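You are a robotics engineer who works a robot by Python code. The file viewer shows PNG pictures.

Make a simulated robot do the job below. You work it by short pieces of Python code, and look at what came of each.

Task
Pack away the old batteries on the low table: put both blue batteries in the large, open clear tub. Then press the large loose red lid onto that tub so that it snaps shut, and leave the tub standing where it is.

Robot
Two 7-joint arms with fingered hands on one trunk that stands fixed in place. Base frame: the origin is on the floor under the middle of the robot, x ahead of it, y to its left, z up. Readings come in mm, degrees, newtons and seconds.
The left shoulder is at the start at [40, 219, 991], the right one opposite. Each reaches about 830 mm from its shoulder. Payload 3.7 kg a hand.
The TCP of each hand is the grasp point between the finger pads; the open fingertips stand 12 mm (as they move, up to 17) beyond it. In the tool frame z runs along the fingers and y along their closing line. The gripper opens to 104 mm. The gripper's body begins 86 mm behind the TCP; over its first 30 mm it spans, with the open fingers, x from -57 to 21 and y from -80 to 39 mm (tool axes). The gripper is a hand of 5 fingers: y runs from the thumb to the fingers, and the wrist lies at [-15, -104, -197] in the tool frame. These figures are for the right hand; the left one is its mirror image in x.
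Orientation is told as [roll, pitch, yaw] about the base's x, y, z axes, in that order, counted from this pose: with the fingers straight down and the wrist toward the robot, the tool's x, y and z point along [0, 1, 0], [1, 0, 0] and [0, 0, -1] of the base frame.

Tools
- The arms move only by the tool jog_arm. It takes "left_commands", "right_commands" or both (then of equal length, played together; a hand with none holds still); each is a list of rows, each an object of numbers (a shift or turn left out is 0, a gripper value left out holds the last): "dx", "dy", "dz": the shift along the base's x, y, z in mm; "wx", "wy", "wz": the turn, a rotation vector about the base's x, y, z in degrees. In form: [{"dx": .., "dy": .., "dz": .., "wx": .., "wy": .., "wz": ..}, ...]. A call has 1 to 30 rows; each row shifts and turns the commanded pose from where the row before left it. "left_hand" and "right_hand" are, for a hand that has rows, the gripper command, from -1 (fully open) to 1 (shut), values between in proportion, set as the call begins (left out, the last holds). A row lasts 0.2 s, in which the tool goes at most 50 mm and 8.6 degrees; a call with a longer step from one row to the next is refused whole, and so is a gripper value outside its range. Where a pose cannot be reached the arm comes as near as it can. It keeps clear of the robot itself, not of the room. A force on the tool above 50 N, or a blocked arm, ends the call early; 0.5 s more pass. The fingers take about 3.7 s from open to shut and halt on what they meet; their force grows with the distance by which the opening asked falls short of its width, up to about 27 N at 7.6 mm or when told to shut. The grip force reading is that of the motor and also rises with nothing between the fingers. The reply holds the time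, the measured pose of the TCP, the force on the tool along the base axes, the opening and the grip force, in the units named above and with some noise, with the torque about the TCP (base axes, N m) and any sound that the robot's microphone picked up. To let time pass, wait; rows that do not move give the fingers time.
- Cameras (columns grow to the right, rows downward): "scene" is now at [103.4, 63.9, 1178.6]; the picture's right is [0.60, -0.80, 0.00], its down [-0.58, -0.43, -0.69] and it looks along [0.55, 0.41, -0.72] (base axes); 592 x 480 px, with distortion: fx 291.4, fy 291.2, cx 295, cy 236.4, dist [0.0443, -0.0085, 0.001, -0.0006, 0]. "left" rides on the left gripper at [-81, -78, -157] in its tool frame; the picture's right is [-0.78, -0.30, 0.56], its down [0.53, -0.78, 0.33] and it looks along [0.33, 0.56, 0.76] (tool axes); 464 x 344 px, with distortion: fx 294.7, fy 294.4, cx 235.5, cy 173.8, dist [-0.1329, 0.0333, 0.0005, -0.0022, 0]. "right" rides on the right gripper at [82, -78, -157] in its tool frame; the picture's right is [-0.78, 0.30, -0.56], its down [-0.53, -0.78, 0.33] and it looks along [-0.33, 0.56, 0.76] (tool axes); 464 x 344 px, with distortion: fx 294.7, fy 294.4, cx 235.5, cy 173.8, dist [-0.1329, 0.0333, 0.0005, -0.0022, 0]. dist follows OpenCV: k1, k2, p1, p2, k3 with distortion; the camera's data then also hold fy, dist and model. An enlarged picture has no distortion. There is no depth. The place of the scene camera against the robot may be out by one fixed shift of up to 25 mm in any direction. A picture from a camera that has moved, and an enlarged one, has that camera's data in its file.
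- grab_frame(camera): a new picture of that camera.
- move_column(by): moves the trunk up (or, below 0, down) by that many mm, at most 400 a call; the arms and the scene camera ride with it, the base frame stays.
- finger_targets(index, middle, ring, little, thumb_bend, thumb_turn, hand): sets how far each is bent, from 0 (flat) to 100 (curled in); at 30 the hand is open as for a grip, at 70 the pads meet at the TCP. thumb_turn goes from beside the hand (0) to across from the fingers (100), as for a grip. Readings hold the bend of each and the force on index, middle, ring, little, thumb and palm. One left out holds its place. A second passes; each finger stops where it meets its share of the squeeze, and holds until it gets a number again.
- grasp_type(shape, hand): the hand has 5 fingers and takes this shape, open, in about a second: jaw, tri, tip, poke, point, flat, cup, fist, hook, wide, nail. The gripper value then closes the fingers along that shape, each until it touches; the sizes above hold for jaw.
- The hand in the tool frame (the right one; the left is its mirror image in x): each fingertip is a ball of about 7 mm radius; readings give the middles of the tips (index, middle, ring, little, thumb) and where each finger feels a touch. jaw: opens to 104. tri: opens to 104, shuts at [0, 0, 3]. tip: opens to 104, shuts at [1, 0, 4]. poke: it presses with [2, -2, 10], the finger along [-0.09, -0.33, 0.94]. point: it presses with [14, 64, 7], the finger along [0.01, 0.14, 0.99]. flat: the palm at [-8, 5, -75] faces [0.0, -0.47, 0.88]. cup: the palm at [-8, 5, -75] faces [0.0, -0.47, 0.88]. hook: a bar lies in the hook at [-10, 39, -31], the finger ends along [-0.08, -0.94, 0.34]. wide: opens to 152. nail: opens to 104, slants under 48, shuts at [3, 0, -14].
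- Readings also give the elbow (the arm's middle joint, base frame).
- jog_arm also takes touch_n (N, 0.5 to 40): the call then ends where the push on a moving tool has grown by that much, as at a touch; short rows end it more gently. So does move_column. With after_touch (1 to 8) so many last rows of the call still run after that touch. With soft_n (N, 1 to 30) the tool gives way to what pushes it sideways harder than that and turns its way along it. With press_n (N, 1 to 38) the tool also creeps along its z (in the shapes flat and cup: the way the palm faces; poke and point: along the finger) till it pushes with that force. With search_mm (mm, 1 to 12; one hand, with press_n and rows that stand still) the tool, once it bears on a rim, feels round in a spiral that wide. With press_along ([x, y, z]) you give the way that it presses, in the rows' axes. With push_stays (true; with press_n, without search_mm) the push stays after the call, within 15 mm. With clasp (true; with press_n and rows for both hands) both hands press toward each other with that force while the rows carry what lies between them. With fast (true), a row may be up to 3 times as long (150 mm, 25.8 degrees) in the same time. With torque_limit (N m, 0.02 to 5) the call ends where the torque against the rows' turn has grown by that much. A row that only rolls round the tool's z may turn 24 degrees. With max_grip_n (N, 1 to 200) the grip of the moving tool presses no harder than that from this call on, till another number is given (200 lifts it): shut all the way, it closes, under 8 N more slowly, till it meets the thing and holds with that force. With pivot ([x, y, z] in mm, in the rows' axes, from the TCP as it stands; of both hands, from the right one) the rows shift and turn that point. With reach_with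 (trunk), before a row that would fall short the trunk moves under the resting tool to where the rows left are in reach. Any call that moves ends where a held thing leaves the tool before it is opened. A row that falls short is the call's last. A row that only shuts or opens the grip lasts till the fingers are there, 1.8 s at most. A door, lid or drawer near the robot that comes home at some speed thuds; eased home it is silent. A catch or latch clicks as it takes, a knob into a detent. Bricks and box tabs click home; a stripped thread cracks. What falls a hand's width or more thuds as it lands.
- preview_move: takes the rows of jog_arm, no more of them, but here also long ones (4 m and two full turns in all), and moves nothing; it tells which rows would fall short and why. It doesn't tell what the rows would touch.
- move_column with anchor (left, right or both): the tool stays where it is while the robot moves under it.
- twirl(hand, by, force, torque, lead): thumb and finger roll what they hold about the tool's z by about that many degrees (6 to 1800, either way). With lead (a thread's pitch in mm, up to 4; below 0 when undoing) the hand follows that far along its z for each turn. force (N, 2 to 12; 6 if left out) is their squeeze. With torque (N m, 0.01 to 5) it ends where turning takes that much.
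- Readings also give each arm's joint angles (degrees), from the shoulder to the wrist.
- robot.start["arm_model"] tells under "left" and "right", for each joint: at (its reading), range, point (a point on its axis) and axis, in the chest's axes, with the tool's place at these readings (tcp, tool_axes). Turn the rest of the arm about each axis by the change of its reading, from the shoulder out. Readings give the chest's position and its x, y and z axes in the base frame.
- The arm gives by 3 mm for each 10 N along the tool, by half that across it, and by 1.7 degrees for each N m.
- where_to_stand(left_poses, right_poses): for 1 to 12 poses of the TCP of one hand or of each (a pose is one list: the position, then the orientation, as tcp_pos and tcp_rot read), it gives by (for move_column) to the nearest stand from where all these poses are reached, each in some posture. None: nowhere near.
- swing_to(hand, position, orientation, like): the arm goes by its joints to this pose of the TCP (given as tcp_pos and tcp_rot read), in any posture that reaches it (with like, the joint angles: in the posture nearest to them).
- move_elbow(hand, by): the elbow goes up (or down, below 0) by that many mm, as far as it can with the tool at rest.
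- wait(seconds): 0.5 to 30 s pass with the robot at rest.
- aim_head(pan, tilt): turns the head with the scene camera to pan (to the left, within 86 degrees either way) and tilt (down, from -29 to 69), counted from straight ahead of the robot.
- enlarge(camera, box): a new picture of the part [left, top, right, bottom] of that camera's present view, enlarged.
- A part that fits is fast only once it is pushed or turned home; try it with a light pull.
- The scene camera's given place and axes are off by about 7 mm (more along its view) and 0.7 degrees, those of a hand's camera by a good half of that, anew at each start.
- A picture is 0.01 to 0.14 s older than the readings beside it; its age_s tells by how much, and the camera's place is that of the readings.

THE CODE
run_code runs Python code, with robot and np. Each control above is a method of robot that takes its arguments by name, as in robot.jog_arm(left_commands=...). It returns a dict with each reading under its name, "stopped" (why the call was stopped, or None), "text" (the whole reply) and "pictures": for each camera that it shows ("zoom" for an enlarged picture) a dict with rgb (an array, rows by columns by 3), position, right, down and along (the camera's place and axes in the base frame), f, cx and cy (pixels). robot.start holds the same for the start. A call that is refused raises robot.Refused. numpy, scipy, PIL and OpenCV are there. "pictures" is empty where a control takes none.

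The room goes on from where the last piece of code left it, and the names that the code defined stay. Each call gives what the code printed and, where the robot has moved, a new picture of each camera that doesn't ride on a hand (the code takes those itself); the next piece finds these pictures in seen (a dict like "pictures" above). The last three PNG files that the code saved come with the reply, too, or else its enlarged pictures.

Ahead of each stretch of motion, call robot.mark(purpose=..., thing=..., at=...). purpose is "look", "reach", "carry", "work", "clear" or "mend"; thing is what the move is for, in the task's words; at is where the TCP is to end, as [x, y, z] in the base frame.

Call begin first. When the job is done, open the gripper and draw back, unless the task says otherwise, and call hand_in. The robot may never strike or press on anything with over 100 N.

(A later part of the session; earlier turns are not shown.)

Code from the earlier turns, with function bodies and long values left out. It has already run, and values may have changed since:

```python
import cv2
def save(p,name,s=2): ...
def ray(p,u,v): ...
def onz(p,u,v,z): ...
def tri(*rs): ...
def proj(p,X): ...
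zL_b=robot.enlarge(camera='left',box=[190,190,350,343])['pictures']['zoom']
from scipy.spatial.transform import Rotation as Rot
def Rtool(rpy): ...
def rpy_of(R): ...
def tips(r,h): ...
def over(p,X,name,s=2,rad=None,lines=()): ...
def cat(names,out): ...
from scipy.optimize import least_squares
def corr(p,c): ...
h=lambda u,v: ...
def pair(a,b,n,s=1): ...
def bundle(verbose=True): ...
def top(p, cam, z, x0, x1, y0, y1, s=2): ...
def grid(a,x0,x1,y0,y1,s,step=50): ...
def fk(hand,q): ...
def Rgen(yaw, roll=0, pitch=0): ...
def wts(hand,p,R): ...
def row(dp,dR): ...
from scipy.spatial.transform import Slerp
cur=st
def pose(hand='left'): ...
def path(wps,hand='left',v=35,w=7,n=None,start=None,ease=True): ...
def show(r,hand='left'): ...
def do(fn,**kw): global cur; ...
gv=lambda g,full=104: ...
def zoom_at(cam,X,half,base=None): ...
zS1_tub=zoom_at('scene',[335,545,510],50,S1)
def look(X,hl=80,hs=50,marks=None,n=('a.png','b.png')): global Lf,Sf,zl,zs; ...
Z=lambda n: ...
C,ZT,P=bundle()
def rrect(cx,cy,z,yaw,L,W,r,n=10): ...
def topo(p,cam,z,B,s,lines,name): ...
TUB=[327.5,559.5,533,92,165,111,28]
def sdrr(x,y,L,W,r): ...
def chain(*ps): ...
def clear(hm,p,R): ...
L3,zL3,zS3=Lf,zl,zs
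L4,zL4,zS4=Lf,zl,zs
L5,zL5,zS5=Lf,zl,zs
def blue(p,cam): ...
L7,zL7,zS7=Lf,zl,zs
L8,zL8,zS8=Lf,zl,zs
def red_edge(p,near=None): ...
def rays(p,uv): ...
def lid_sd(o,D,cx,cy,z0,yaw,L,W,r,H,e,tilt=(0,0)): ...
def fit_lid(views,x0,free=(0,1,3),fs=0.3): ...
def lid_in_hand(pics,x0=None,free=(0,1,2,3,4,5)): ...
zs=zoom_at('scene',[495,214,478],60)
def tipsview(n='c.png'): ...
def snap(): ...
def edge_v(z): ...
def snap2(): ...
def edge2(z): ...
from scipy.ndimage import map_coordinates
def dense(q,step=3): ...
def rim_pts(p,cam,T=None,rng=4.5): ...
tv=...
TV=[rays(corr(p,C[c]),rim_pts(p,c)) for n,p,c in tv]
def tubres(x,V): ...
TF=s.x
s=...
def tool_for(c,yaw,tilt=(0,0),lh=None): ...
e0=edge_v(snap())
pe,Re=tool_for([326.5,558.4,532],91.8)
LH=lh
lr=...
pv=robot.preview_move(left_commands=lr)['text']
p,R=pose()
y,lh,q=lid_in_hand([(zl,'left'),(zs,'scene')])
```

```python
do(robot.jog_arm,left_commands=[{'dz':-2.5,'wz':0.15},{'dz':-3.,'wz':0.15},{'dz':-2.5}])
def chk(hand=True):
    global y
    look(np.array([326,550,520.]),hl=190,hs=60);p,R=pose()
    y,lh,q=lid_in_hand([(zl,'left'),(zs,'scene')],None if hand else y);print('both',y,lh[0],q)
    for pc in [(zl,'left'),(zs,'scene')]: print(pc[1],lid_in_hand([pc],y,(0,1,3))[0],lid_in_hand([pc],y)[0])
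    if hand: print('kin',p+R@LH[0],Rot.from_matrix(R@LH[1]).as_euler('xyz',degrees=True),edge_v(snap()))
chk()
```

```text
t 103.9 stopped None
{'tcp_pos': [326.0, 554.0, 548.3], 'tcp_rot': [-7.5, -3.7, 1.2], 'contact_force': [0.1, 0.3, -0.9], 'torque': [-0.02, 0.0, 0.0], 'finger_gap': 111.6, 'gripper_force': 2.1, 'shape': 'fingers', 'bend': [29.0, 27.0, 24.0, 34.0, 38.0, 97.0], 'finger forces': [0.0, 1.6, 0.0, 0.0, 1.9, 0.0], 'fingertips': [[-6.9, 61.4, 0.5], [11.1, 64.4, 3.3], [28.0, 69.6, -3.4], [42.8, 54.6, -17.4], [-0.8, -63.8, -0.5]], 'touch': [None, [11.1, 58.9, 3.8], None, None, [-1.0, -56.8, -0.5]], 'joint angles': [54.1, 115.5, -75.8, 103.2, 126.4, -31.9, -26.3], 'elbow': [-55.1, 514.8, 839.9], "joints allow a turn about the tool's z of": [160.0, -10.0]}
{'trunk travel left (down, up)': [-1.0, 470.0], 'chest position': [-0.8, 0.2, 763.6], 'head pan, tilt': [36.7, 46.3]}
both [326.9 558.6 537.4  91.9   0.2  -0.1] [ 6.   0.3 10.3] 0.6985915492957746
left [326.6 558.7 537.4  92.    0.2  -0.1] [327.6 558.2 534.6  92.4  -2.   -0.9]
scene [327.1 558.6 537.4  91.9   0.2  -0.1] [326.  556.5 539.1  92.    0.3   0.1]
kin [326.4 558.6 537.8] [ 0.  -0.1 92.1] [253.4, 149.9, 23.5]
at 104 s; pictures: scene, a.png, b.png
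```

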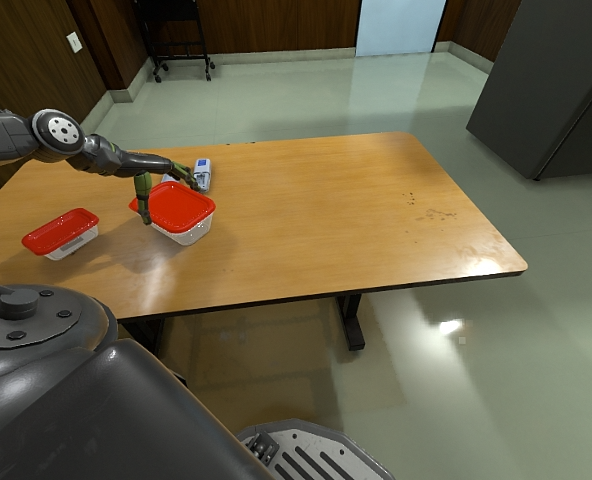

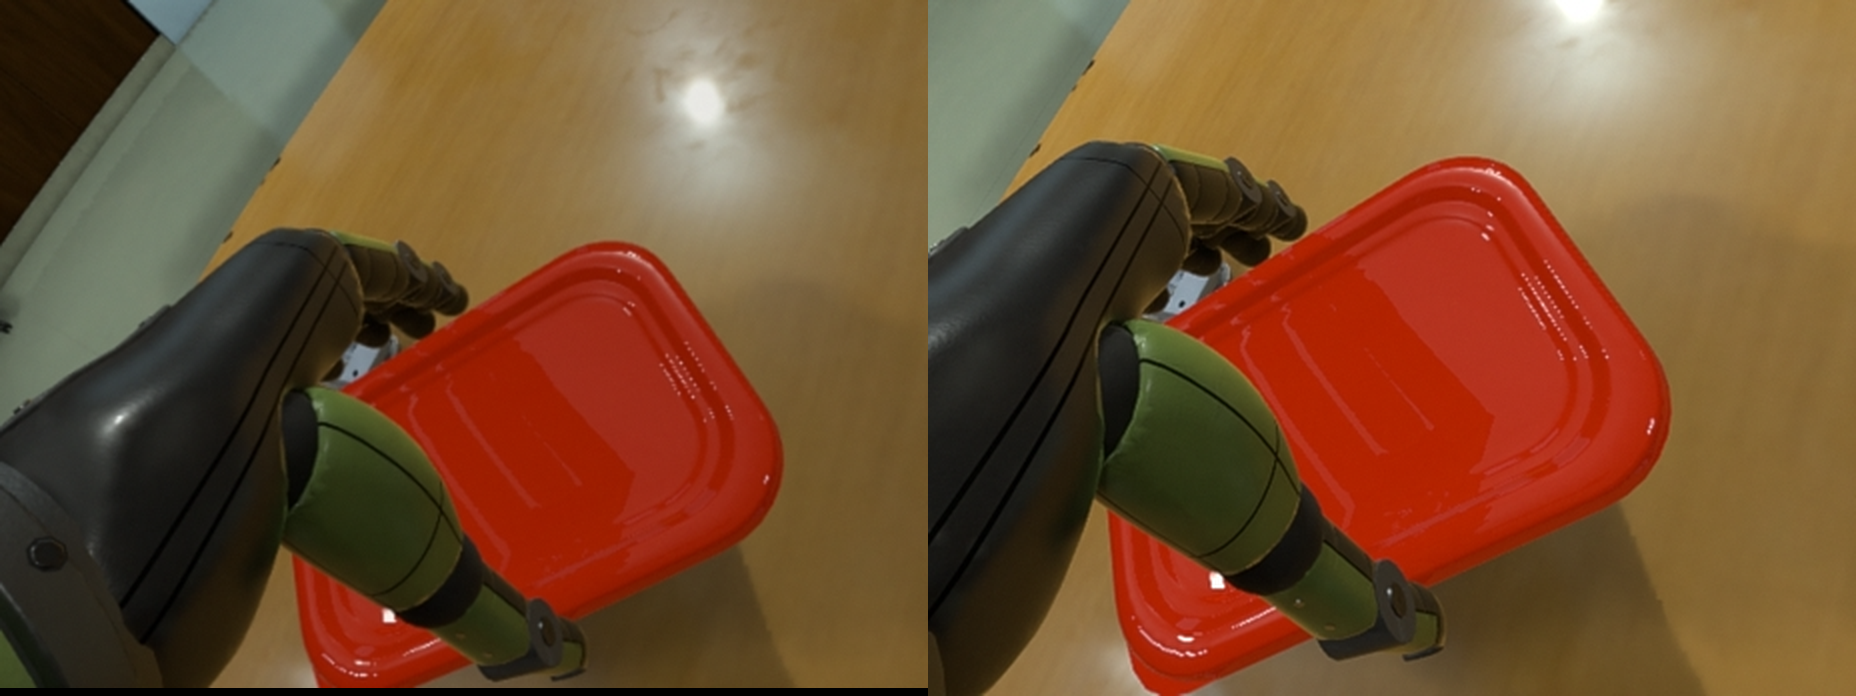

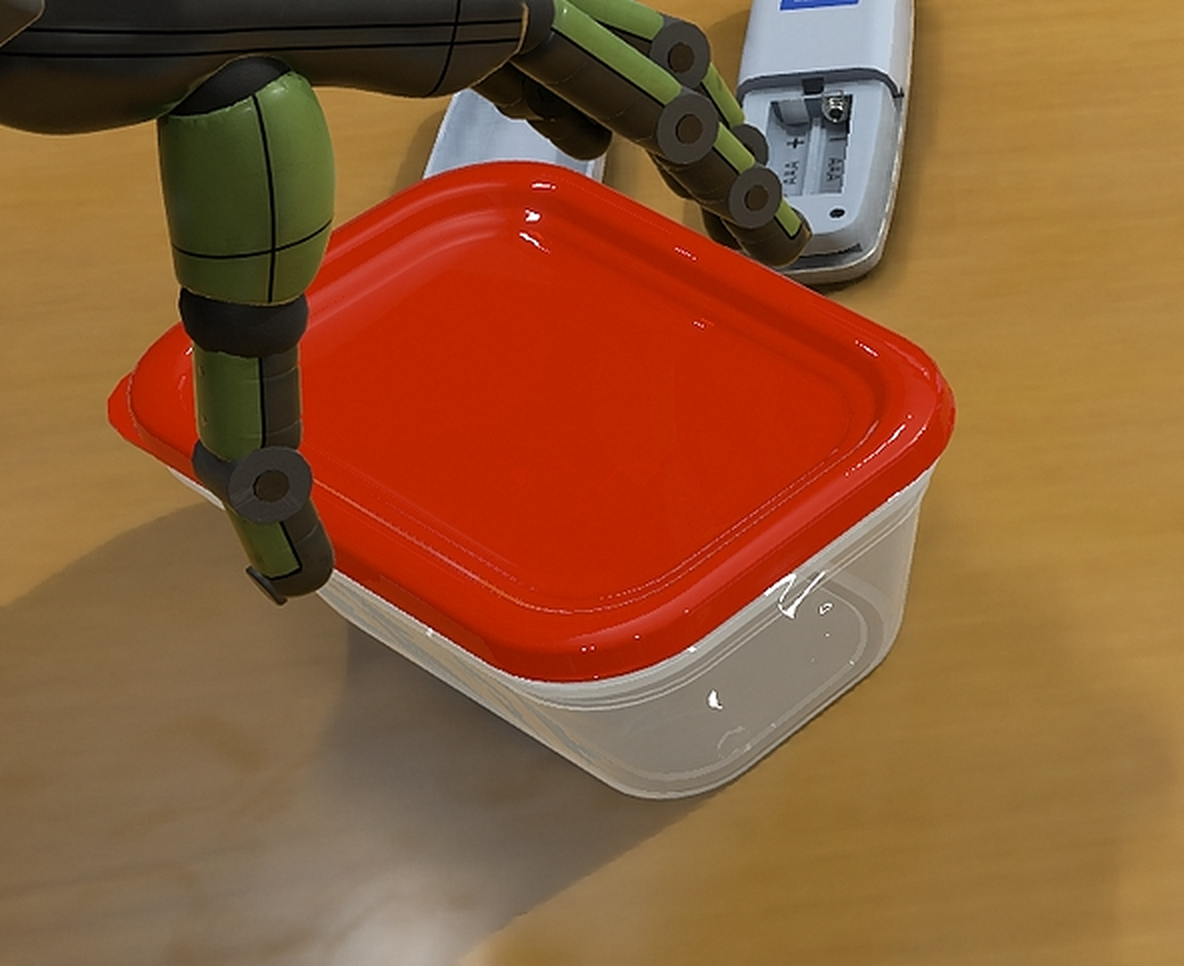

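```python
do(robot.jog_arm,left_commands=[{'dz':-1.5},{'dz':-1.5}]+[{'dz':-1.0}]*5+Z(3),touch_n=2)
chk()
```

```text
t 106.1 stopped None
{'tcp_pos': [326.3, 554.2, 539.6], 'tcp_rot': [-7.5, -3.7, 1.1], 'contact_force': [-0.3, -0.2, -0.4], 'mean force': [-0.15, 0.04, 0.32], 'torque': [0.01, -0.02, 0.02], 'finger_gap': 111.1, 'gripper_force': 2.2, 'shape': 'fingers', 'bend': [29.0, 27.0, 24.0, 34.0, 38.0, 97.0], 'finger forces': [0.0, 1.7, 0.0, 0.0, 1.8, 0.1], 'fingertips': [[-6.9, 61.4, 0.5], [11.1, 64.4, 3.3], [28.0, 69.6, -3.4], [42.8, 54.6, -17.4], [-0.8, -63.8, -0.5]], 'touch': [None, [11.0, 59.6, 4.8], None, None, [-0.7, -57.0, -1.4]], 'joint angles': [54.4, 114.9, -77.2, 103.0, 126.5, -30.9, -27.1], 'elbow': [-55.1, 516.1, 834.4], "joints allow a turn about the tool's z of": [160.0, -10.0]}
{'trunk travel left (down, up)': [-1.0, 470.0], 'chest position': [-0.8, 0.2, 763.6], 'head pan, tilt': [36.7, 46.3]}
both [326.8 558.9 529.2  91.8   0.5  -1.7] [ 6.  -0.1  9.7] 0.604225352112676
left [326.2 559.  529.2  92.    0.5  -1.7] [327.6 558.1 524.4  92.7  -3.7  -2.8]
scene [327.1 558.8 529.2  91.8   0.5  -1.7] [326.1 557.  530.8  91.9   0.4  -1.4]
kin [326.7 558.8 529.1] [ 0.  -0.1 92. ] [249.8, 150.7, 29.0]
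at 106 s; pictures: scene, a.png, b.png
```

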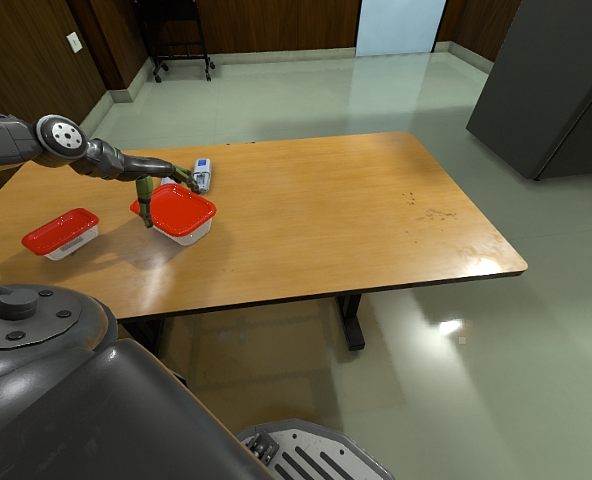

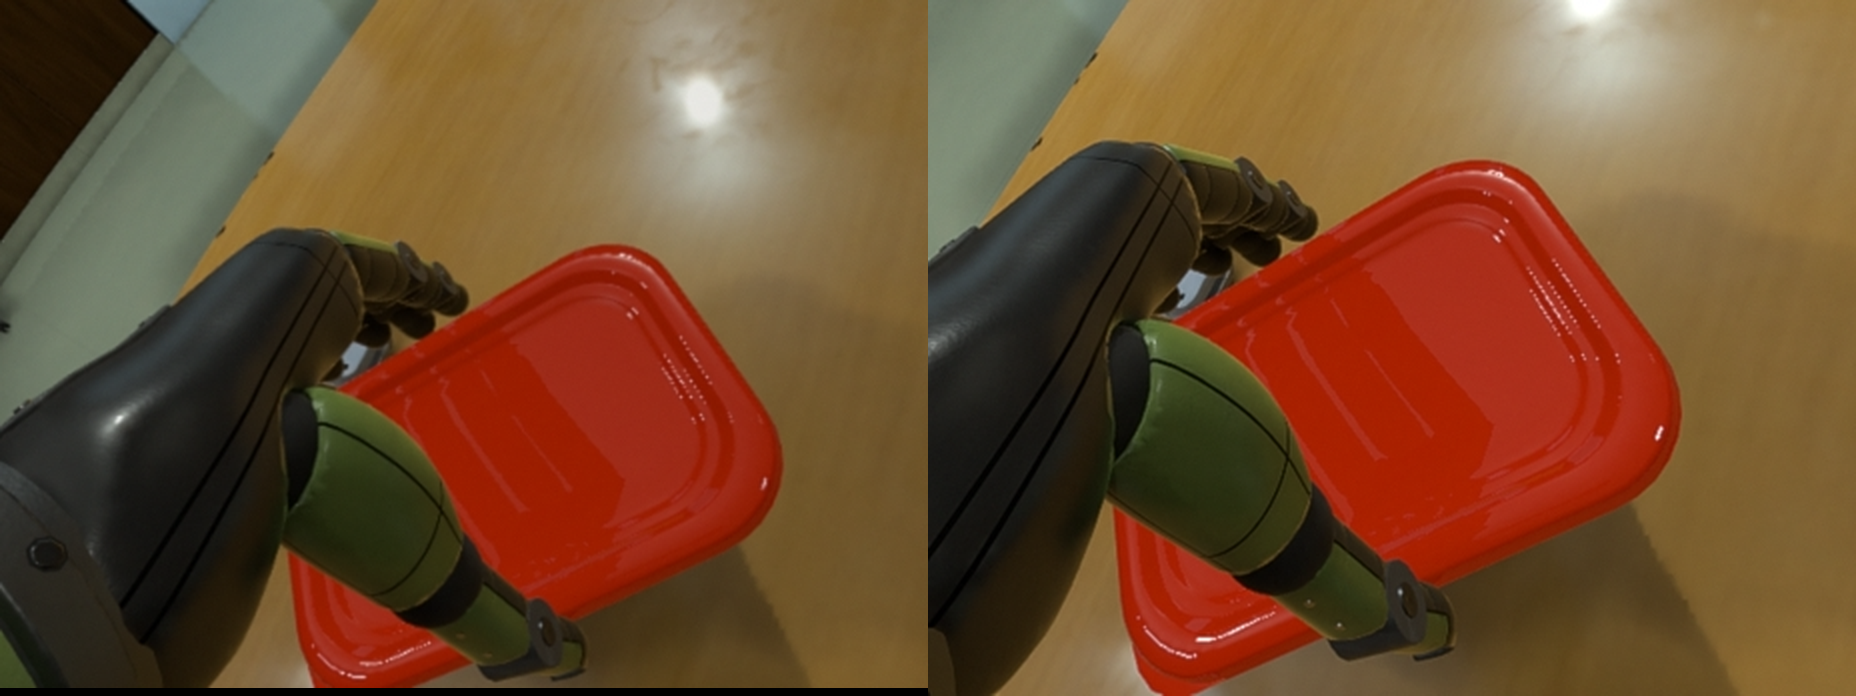

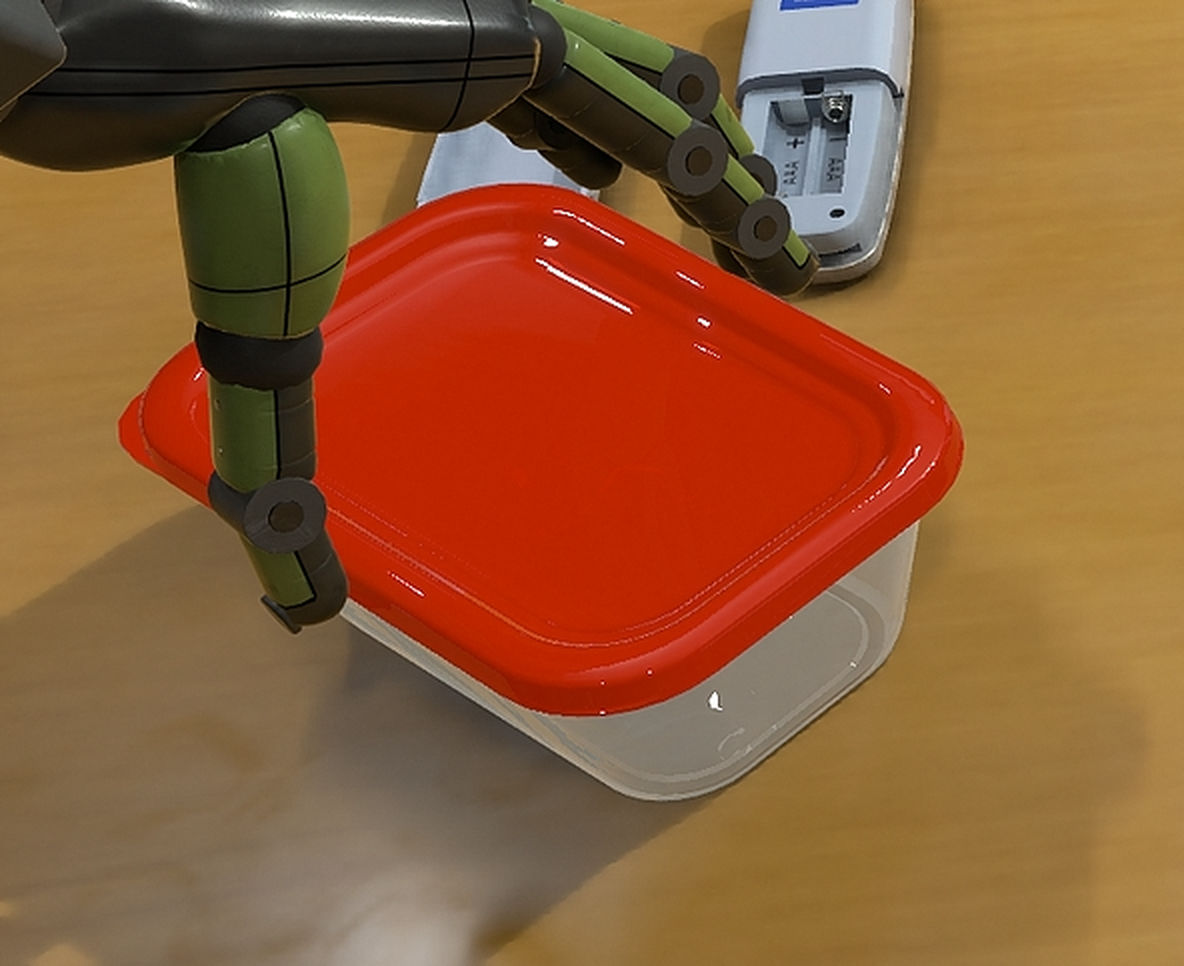

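```python
do(robot.jog_arm,left_commands=[{'dy':0.7},{'dy':0.7},{'dy':0.7}]+Z(3))
chk()
```

```text
t 107.4 stopped None
{'tcp_pos': [326.7, 556.4, 539.5], 'tcp_rot': [-7.5, -3.7, 1.1], 'contact_force': [-1.1, -0.8, -1.0], 'mean force': [0.13, -0.32, -0.08], 'torque': [0.0, 0.0, -0.02], 'finger_gap': 111.1, 'gripper_force': 2.5, 'shape': 'fingers', 'bend': [29.0, 27.0, 24.0, 34.0, 38.0, 97.0], 'finger forces': [0.1, 1.6, 0.0, 0.0, 1.8, 0.0], 'fingertips': [[-6.9, 61.4, 0.5], [11.1, 64.4, 3.3], [28.0, 69.6, -3.4], [42.8, 54.6, -17.4], [-0.8, -63.8, -0.5]], 'touch': [None, [11.3, 58.7, 4.8], None, None, [-1.9, -57.2, -1.1]], 'joint angles': [54.8, 114.8, -77.4, 102.4, 126.9, -31.2, -27.7], 'elbow': [-49.6, 513.4, 836.7], "joints allow a turn about the tool's z of": [150.0, -10.0]}
{'trunk travel left (down, up)': [-1.0, 470.0], 'chest position': [-0.7, 0.1, 763.6], 'head pan, tilt': [36.7, 46.3]}
both [326.5 560.2 529.8  91.8   0.5  -0.3] [ 5.  -0.7  9.1] 0.6794326241134752
left [326.2 560.2 529.8  91.8   0.5  -0.3] [327.4 559.6 526.   92.6  -2.8  -1.4]
scene [326.8 560.1 529.8  91.9   0.5  -0.3] [326.1 558.9 530.8  91.9   0.4  -0.1]
kin [327.1 561.  529. ] [ 0.  -0.1 92. ] [252.4, 150.3, 24.5]
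at 107 s; pictures: scene, a.png, b.png
```

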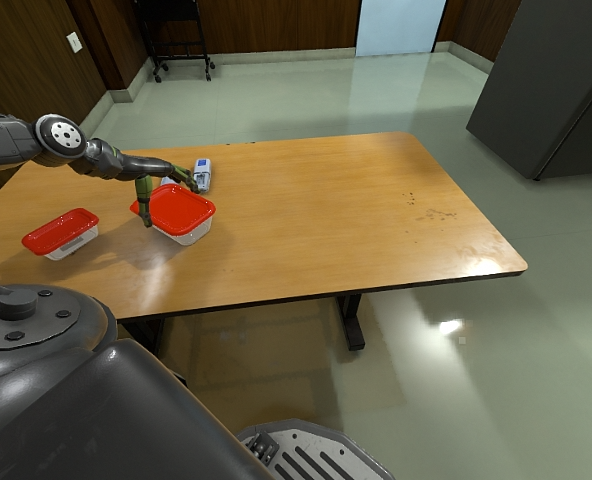

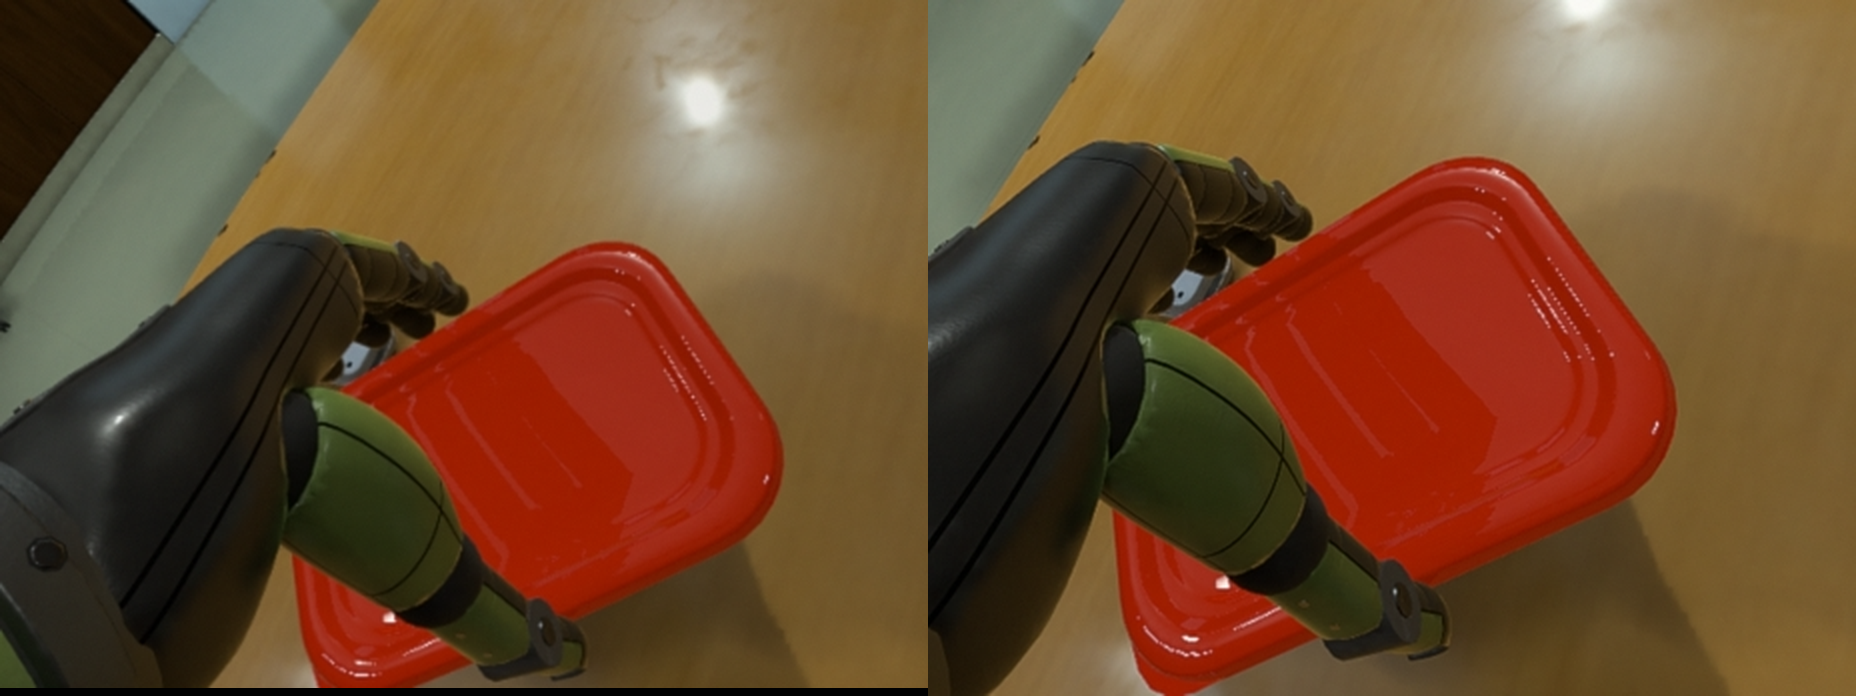

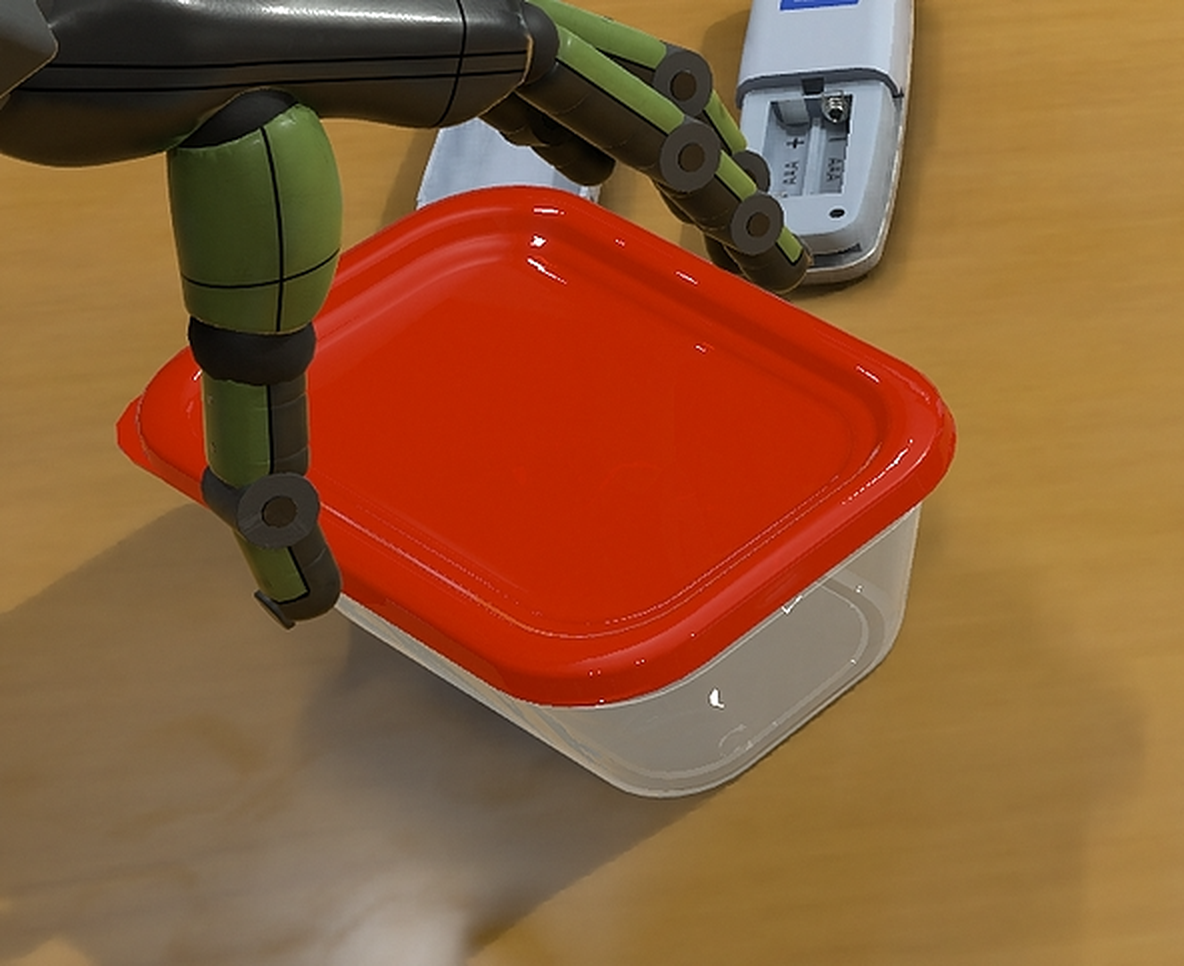

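```python
Rp=Rgen(5,-5.5,19.3);print(Rp@[0.09,-0.33,0.94])
robot.mark(purpose='clear',thing='large red lid on the tub',at=[326,558,572])
do(robot.grasp_type,shape='wide',hand='left')
chk(False);y_rest=y.copy();zs_rest=zs
p,R=pose();Rm=Slerp([0,1],Rot.from_matrix([R,Rp]))
lr=path([(p+[0,1,16],Rm(0.1).as_matrix()),([327,559,572],Rm(0.45).as_matrix())],n=5)
do(robot.jog_arm,left_commands=lr)
robot.mark(purpose='work',thing='press the large red lid onto the tub',at=[326,560,542])
do(robot.grasp_type,shape='poke',hand='left')
ft=np.array(cur['left_fingertips'][0])
lr=path([(np.array([326.3,559,548])-Rp@ft,Rp)],n=5)
pv=robot.preview_move(left_commands=lr)['text'];print(pv);assert pv.startswith('every')
do(robot.jog_arm,left_commands=lr)
print(tips(cur,'left'))
chk(False)
```

```text
[ 0. -0. -1.]
t 108.3 stopped None
{'tcp_pos': [326.5, 556.6, 539.6], 'tcp_rot': [-7.5, -3.7, 1.1], 'contact_force': [-0.5, 0.4, 0.2], 'torque': [0.01, 0.01, 0.01], 'finger_gap': 141.2, 'gripper_force': 0.1, 'shape': 'wide', 'bend': [17.0, 17.0, 16.0, 9.0, 0.0, 100.0], 'finger forces': [0.1, 0.0, 0.0, 0.0, 0.0, 0.0], 'fingertips': [[-5.5, 79.0, -11.0], [11.3, 81.6, -10.8], [28.5, 80.2, -13.2], [43.6, 71.8, -30.8], [-2.4, -78.7, -9.0]], 'joint angles': [54.8, 114.8, -77.4, 102.4, 126.8, -31.3, -27.7], 'elbow': [-54.8, 514.3, 834.7]}
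{'trunk travel left (down, up)': [-1.0, 470.0], 'chest position': [-0.8, 0.1, 763.6], 'head pan, tilt': [36.7, 46.3]}
both [326.5 560.  528.   91.7   0.2   0.2] [ 4.9 -0.6 11. ] 0.6994459833795014
left [326.1 560.1 528.   91.9   0.2   0.2] [327.2 559.5 524.9  92.4  -2.3  -0.9]
scene [326.7 559.9 528.   91.8   0.2   0.2] [326.3 559.1 528.7  91.8   0.1   0.3]
t 109.8 stopped None
{'tcp_pos': [326.2, 559.5, 572.4], 'tcp_rot': [-6.6, -10.6, 2.7], 'contact_force': [0.8, 0.1, 0.1], 'torque': [-0.03, 0.0, -0.01], 'finger_gap': 151.7, 'gripper_force': 0.1, 'shape': 'wide', 'bend': [14.0, 16.0, 13.0, 0.0, 0.0, 100.0], 'finger forces': [0.0, 0.0, 0.0, 0.0, 0.0, 0.1], 'fingertips': [[-6.4, 82.8, -15.1], [11.6, 82.7, -13.0], [27.5, 83.4, -16.4], [44.8, 77.1, -37.0], [0.3, -82.3, -15.9]], 'joint angles': [59.8, 119.3, -79.1, 106.1, 129.1, -27.5, -29.8], 'elbow': [-76.9, 505.8, 838.2], "joints allow a turn about the tool's z of": [160.0, -50.0]}
{'trunk travel left (down, up)': [-1.0, 470.0], 'chest position': [-0.9, 0.1, 763.6], 'head pan, tilt': [36.7, 46.3]}
t 111.4 stopped None
{'tcp_pos': [326.6, 559.0, 571.8], 'tcp_rot': [-6.6, -10.5, 2.7], 'contact_force': [0.2, 0.2, 0.3], 'torque': [0.04, 0.02, 0.01], 'finger_gap': 0.1, 'gripper_force': 0.0, 'shape': 'poke', 'bend': [65.0, 92.0, 93.0, 92.0, 100.0, 93.0], 'finger forces': [0.0, 0.0, 0.1, 0.0, 0.1, 0.0], 'fingertips': [[-1.7, 6.6, 5.8], [8.6, -3.9, -45.4], [25.6, -6.4, -52.2], [38.2, -9.1, -55.5], [-10.4, 1.1, -37.6]], 'joint angles': [59.9, 119.3, -79.2, 106.0, 129.2, -27.7, -29.9], 'elbow': [-76.1, 505.3, 838.9]}
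{'trunk travel left (down, up)': [-1.0, 470.0], 'chest position': [-0.9, 0.1, 763.6], 'head pan, tilt': [36.7, 46.3]}
every row is in reach
left fingertips at the last pose, as now bent (base frame): [[327.0, 559.0, 549.0], [299.0, 572.0, 591.0], [293.0, 588.0, 595.0], [289.0, 601.0, 596.0], [307.0, 552.0, 588.0]]
t 112.8 stopped None
{'tcp_pos': [319.2, 560.1, 551.2], 'tcp_rot': [-5.5, -19.6, 5.0], 'contact_force': [-0.1, -0.2, -0.4], 'torque': [-0.01, -0.02, 0.0], 'finger_gap': 0.1, 'gripper_force': 0.1, 'shape': 'poke', 'bend': [71.0, 93.0, 95.0, 96.0, 100.0, 100.0], 'finger forces': [0.0, 0.0, 0.0, 0.1, 0.1, 0.0], 'fingertips': [[-2.2, -0.2, 3.5], [9.1, -3.4, -47.3], [25.1, -6.5, -55.9], [37.0, -8.9, -62.4], [-5.2, -3.8, -41.3]], 'joint angles': [73.9, 122.4, -95.7, 110.1, 132.9, -17.0, -41.2], 'elbow': [-108.2, 498.8, 805.2], "joints allow a turn about the tool's z of": [170.0, -60.0]}
{'trunk travel left (down, up)': [-1.0, 470.0], 'chest position': [-1.0, 0.1, 763.6], 'head pan, tilt': [36.7, 46.3]}
[[320.3 557.7 548. ]
 [299.4 572.  593.6]
 [292.7 588.2 599.2]
 [287.5 600.3 603.4]
 [301.8 557.4 589.1]]
both [326.9 560.1 527.6  91.8  -0.    0.4] [ 1.7 -0.7 24.8] 0.5294117647058824
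left [327.  559.9 527.6  91.7  -0.    0.4] [328.1 559.8 525.4  92.2   0.   -0.3]
scene [326.9 560.1 527.6  91.8  -0.    0.4] [326.6 559.6 528.   91.8  -0.    0.4]
at 113 s; pictures: scene, a.png, b.png
```

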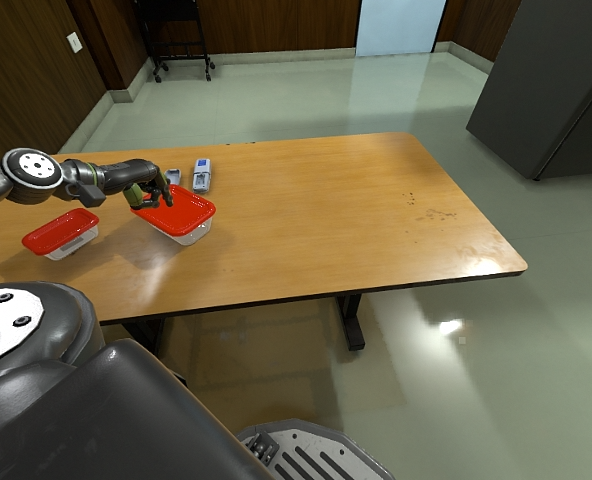

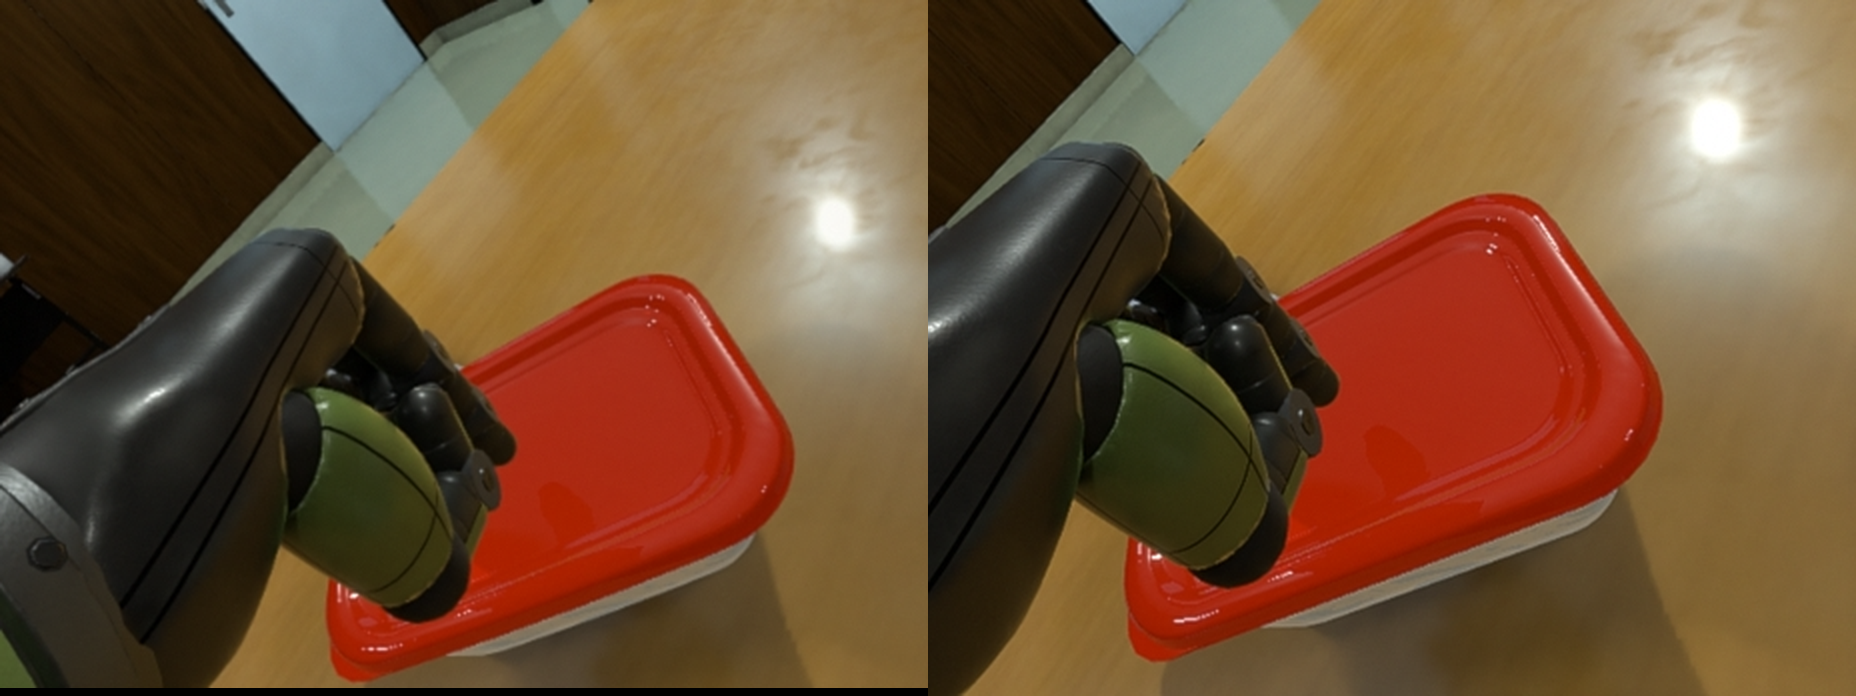

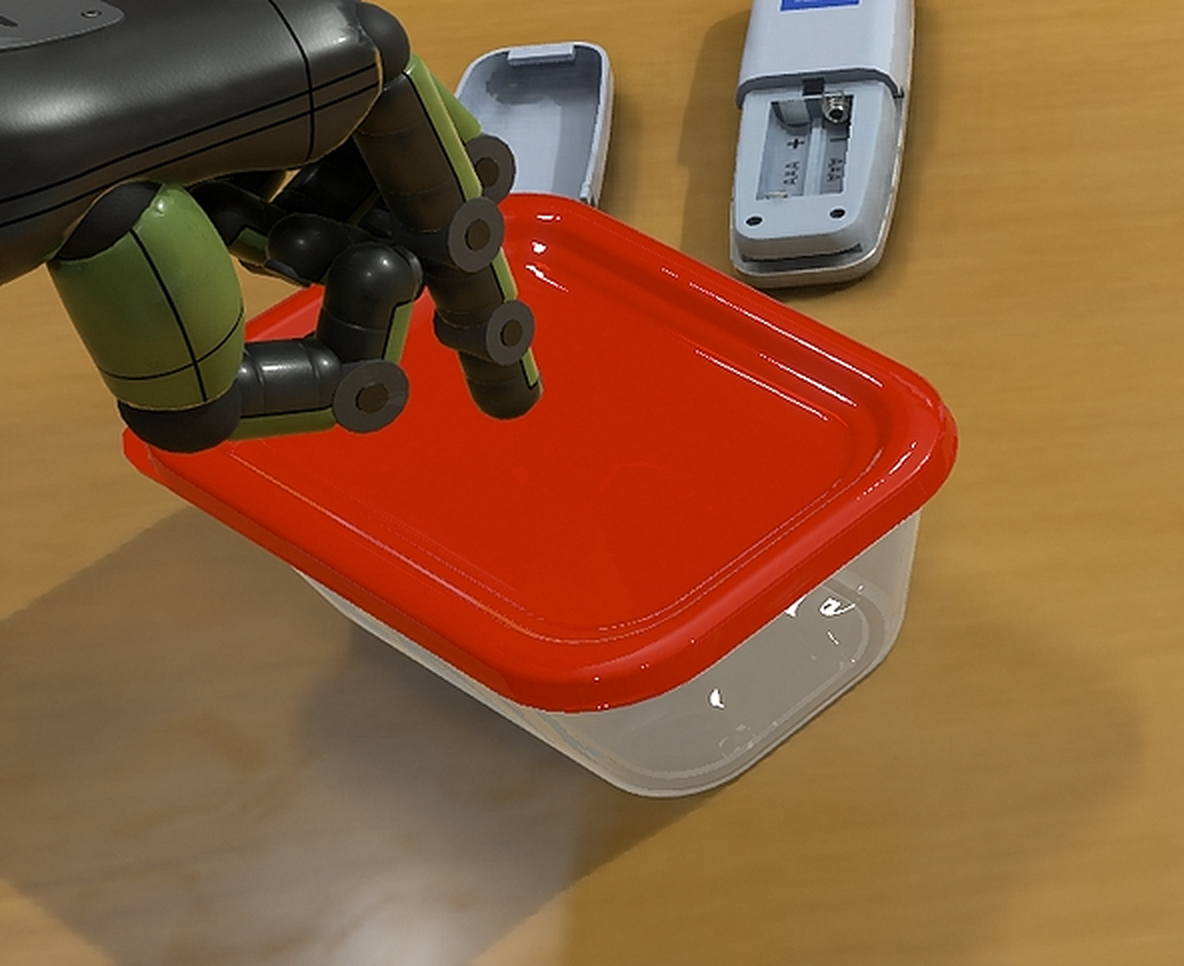

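```python
zs_rest=zs;y_rest=y.copy()
do(robot.jog_arm,left_commands=[{'dx':3.,'dy':1.,'dz':-1.5},{'dx':3.,'dy':0.8,'dz':-2.5},{'dz':-3.},{'dz':-2.},{'dz':-2.},{'dz':-2.}],touch_n=3)
print(tips(cur,'left')[0])
do(robot.jog_arm,left_commands=Z(7),press_n=25,press_along=[0,0,-1])
print(cur['text'].split('\n')[-3:]);print(tips(cur,'left')[0])
chk(False)
```

```text
t 114.5 stopped None
{'tcp_pos': [324.6, 561.7, 539.8], 'tcp_rot': [-5.5, -19.6, 4.9], 'contact_force': [0.0, 0.5, 1.9], 'torque': [0.01, 0.0, 0.01], 'finger_gap': 0.1, 'gripper_force': 0.0, 'shape': 'poke', 'bend': [71.0, 93.0, 95.0, 96.0, 100.0, 100.0], 'finger forces': [2.4, 0.1, 0.0, 0.1, 0.1, 0.0], 'fingertips': [[-1.1, 1.6, 2.2], [9.1, -3.4, -47.3], [25.1, -6.5, -55.9], [37.0, -8.9, -62.4], [-5.2, -3.8, -41.3]], 'touch': [[-0.7, 3.2, 11.8], None, None, None, None], 'joint angles': [75.4, 120.8, -98.1, 108.8, 132.9, -16.0, -42.2], 'elbow': [-100.6, 501.2, 798.9], "joints allow a turn about the tool's z of": [160.0, -60.0]}
{'trunk travel left (down, up)': [-1.0, 470.0], 'chest position': [-1.1, -0.1, 763.6], 'head pan, tilt': [36.7, 46.3]}
[326.9 560.6 538.4]
t 116.5 stopped None
{'tcp_pos': [326.0, 562.8, 539.1], 'tcp_rot': [-5.4, -20.8, 5.2], 'contact_force': [0.0, -0.7, 25.4], 'mean force': [-1.31, -0.57, 20.11], 'torque': [-0.06, -0.11, -0.04], 'finger_gap': 0.1, 'gripper_force': 0.1, 'shape': 'poke', 'bend': [72.0, 93.0, 95.0, 96.0, 100.0, 100.0], 'finger forces': [25.3, 0.0, 0.0, 0.1, 0.1, 0.0], 'fingertips': [[-2.9, -0.3, 1.9], [9.1, -3.4, -47.3], [25.1, -6.5, -55.9], [37.0, -8.9, -62.4], [-5.2, -3.8, -41.3]], 'touch': [[-1.9, 1.1, 9.5], None, None, None, None], 'joint angles': [78.1, 120.4, -100.6, 108.2, 133.3, -15.4, -43.7], 'elbow': [-102.4, 502.3, 788.9], "joints allow a turn about the tool's z of":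 [160.0, -50.0]}
{'trunk travel left (down, up)': [-1.0, 470.0], 'chest position': [-2.5, -1.3, 764.6], 'head pan, tilt': [36.7, 46.3], 'heard': 'snap'}
['chest axes: [[1.0, 0.0, 0.0034], [0.0, 1.0, 0.0023], [-0.0034, -0.0023, 1.0]]', 'head pan, tilt: [36.7, 46.3]', 'heard: snap']
[326.6 559.8 537.5]
both [327.8 561.  524.8  91.5  -0.5   0.5] [-0.7 -3.6 14.1] 0.5184804928131417
left [327.7 560.8 524.8  91.4  -0.5   0.5] [328.1 560.8 523.8  91.9  -0.1  -0.2]
scene [327.8 561.  524.8  91.6  -0.5   0.5] [326.5 559.  527.1  91.8  -0.1   0.2]
at 116 s; pictures: scene, a.png, b.png
```

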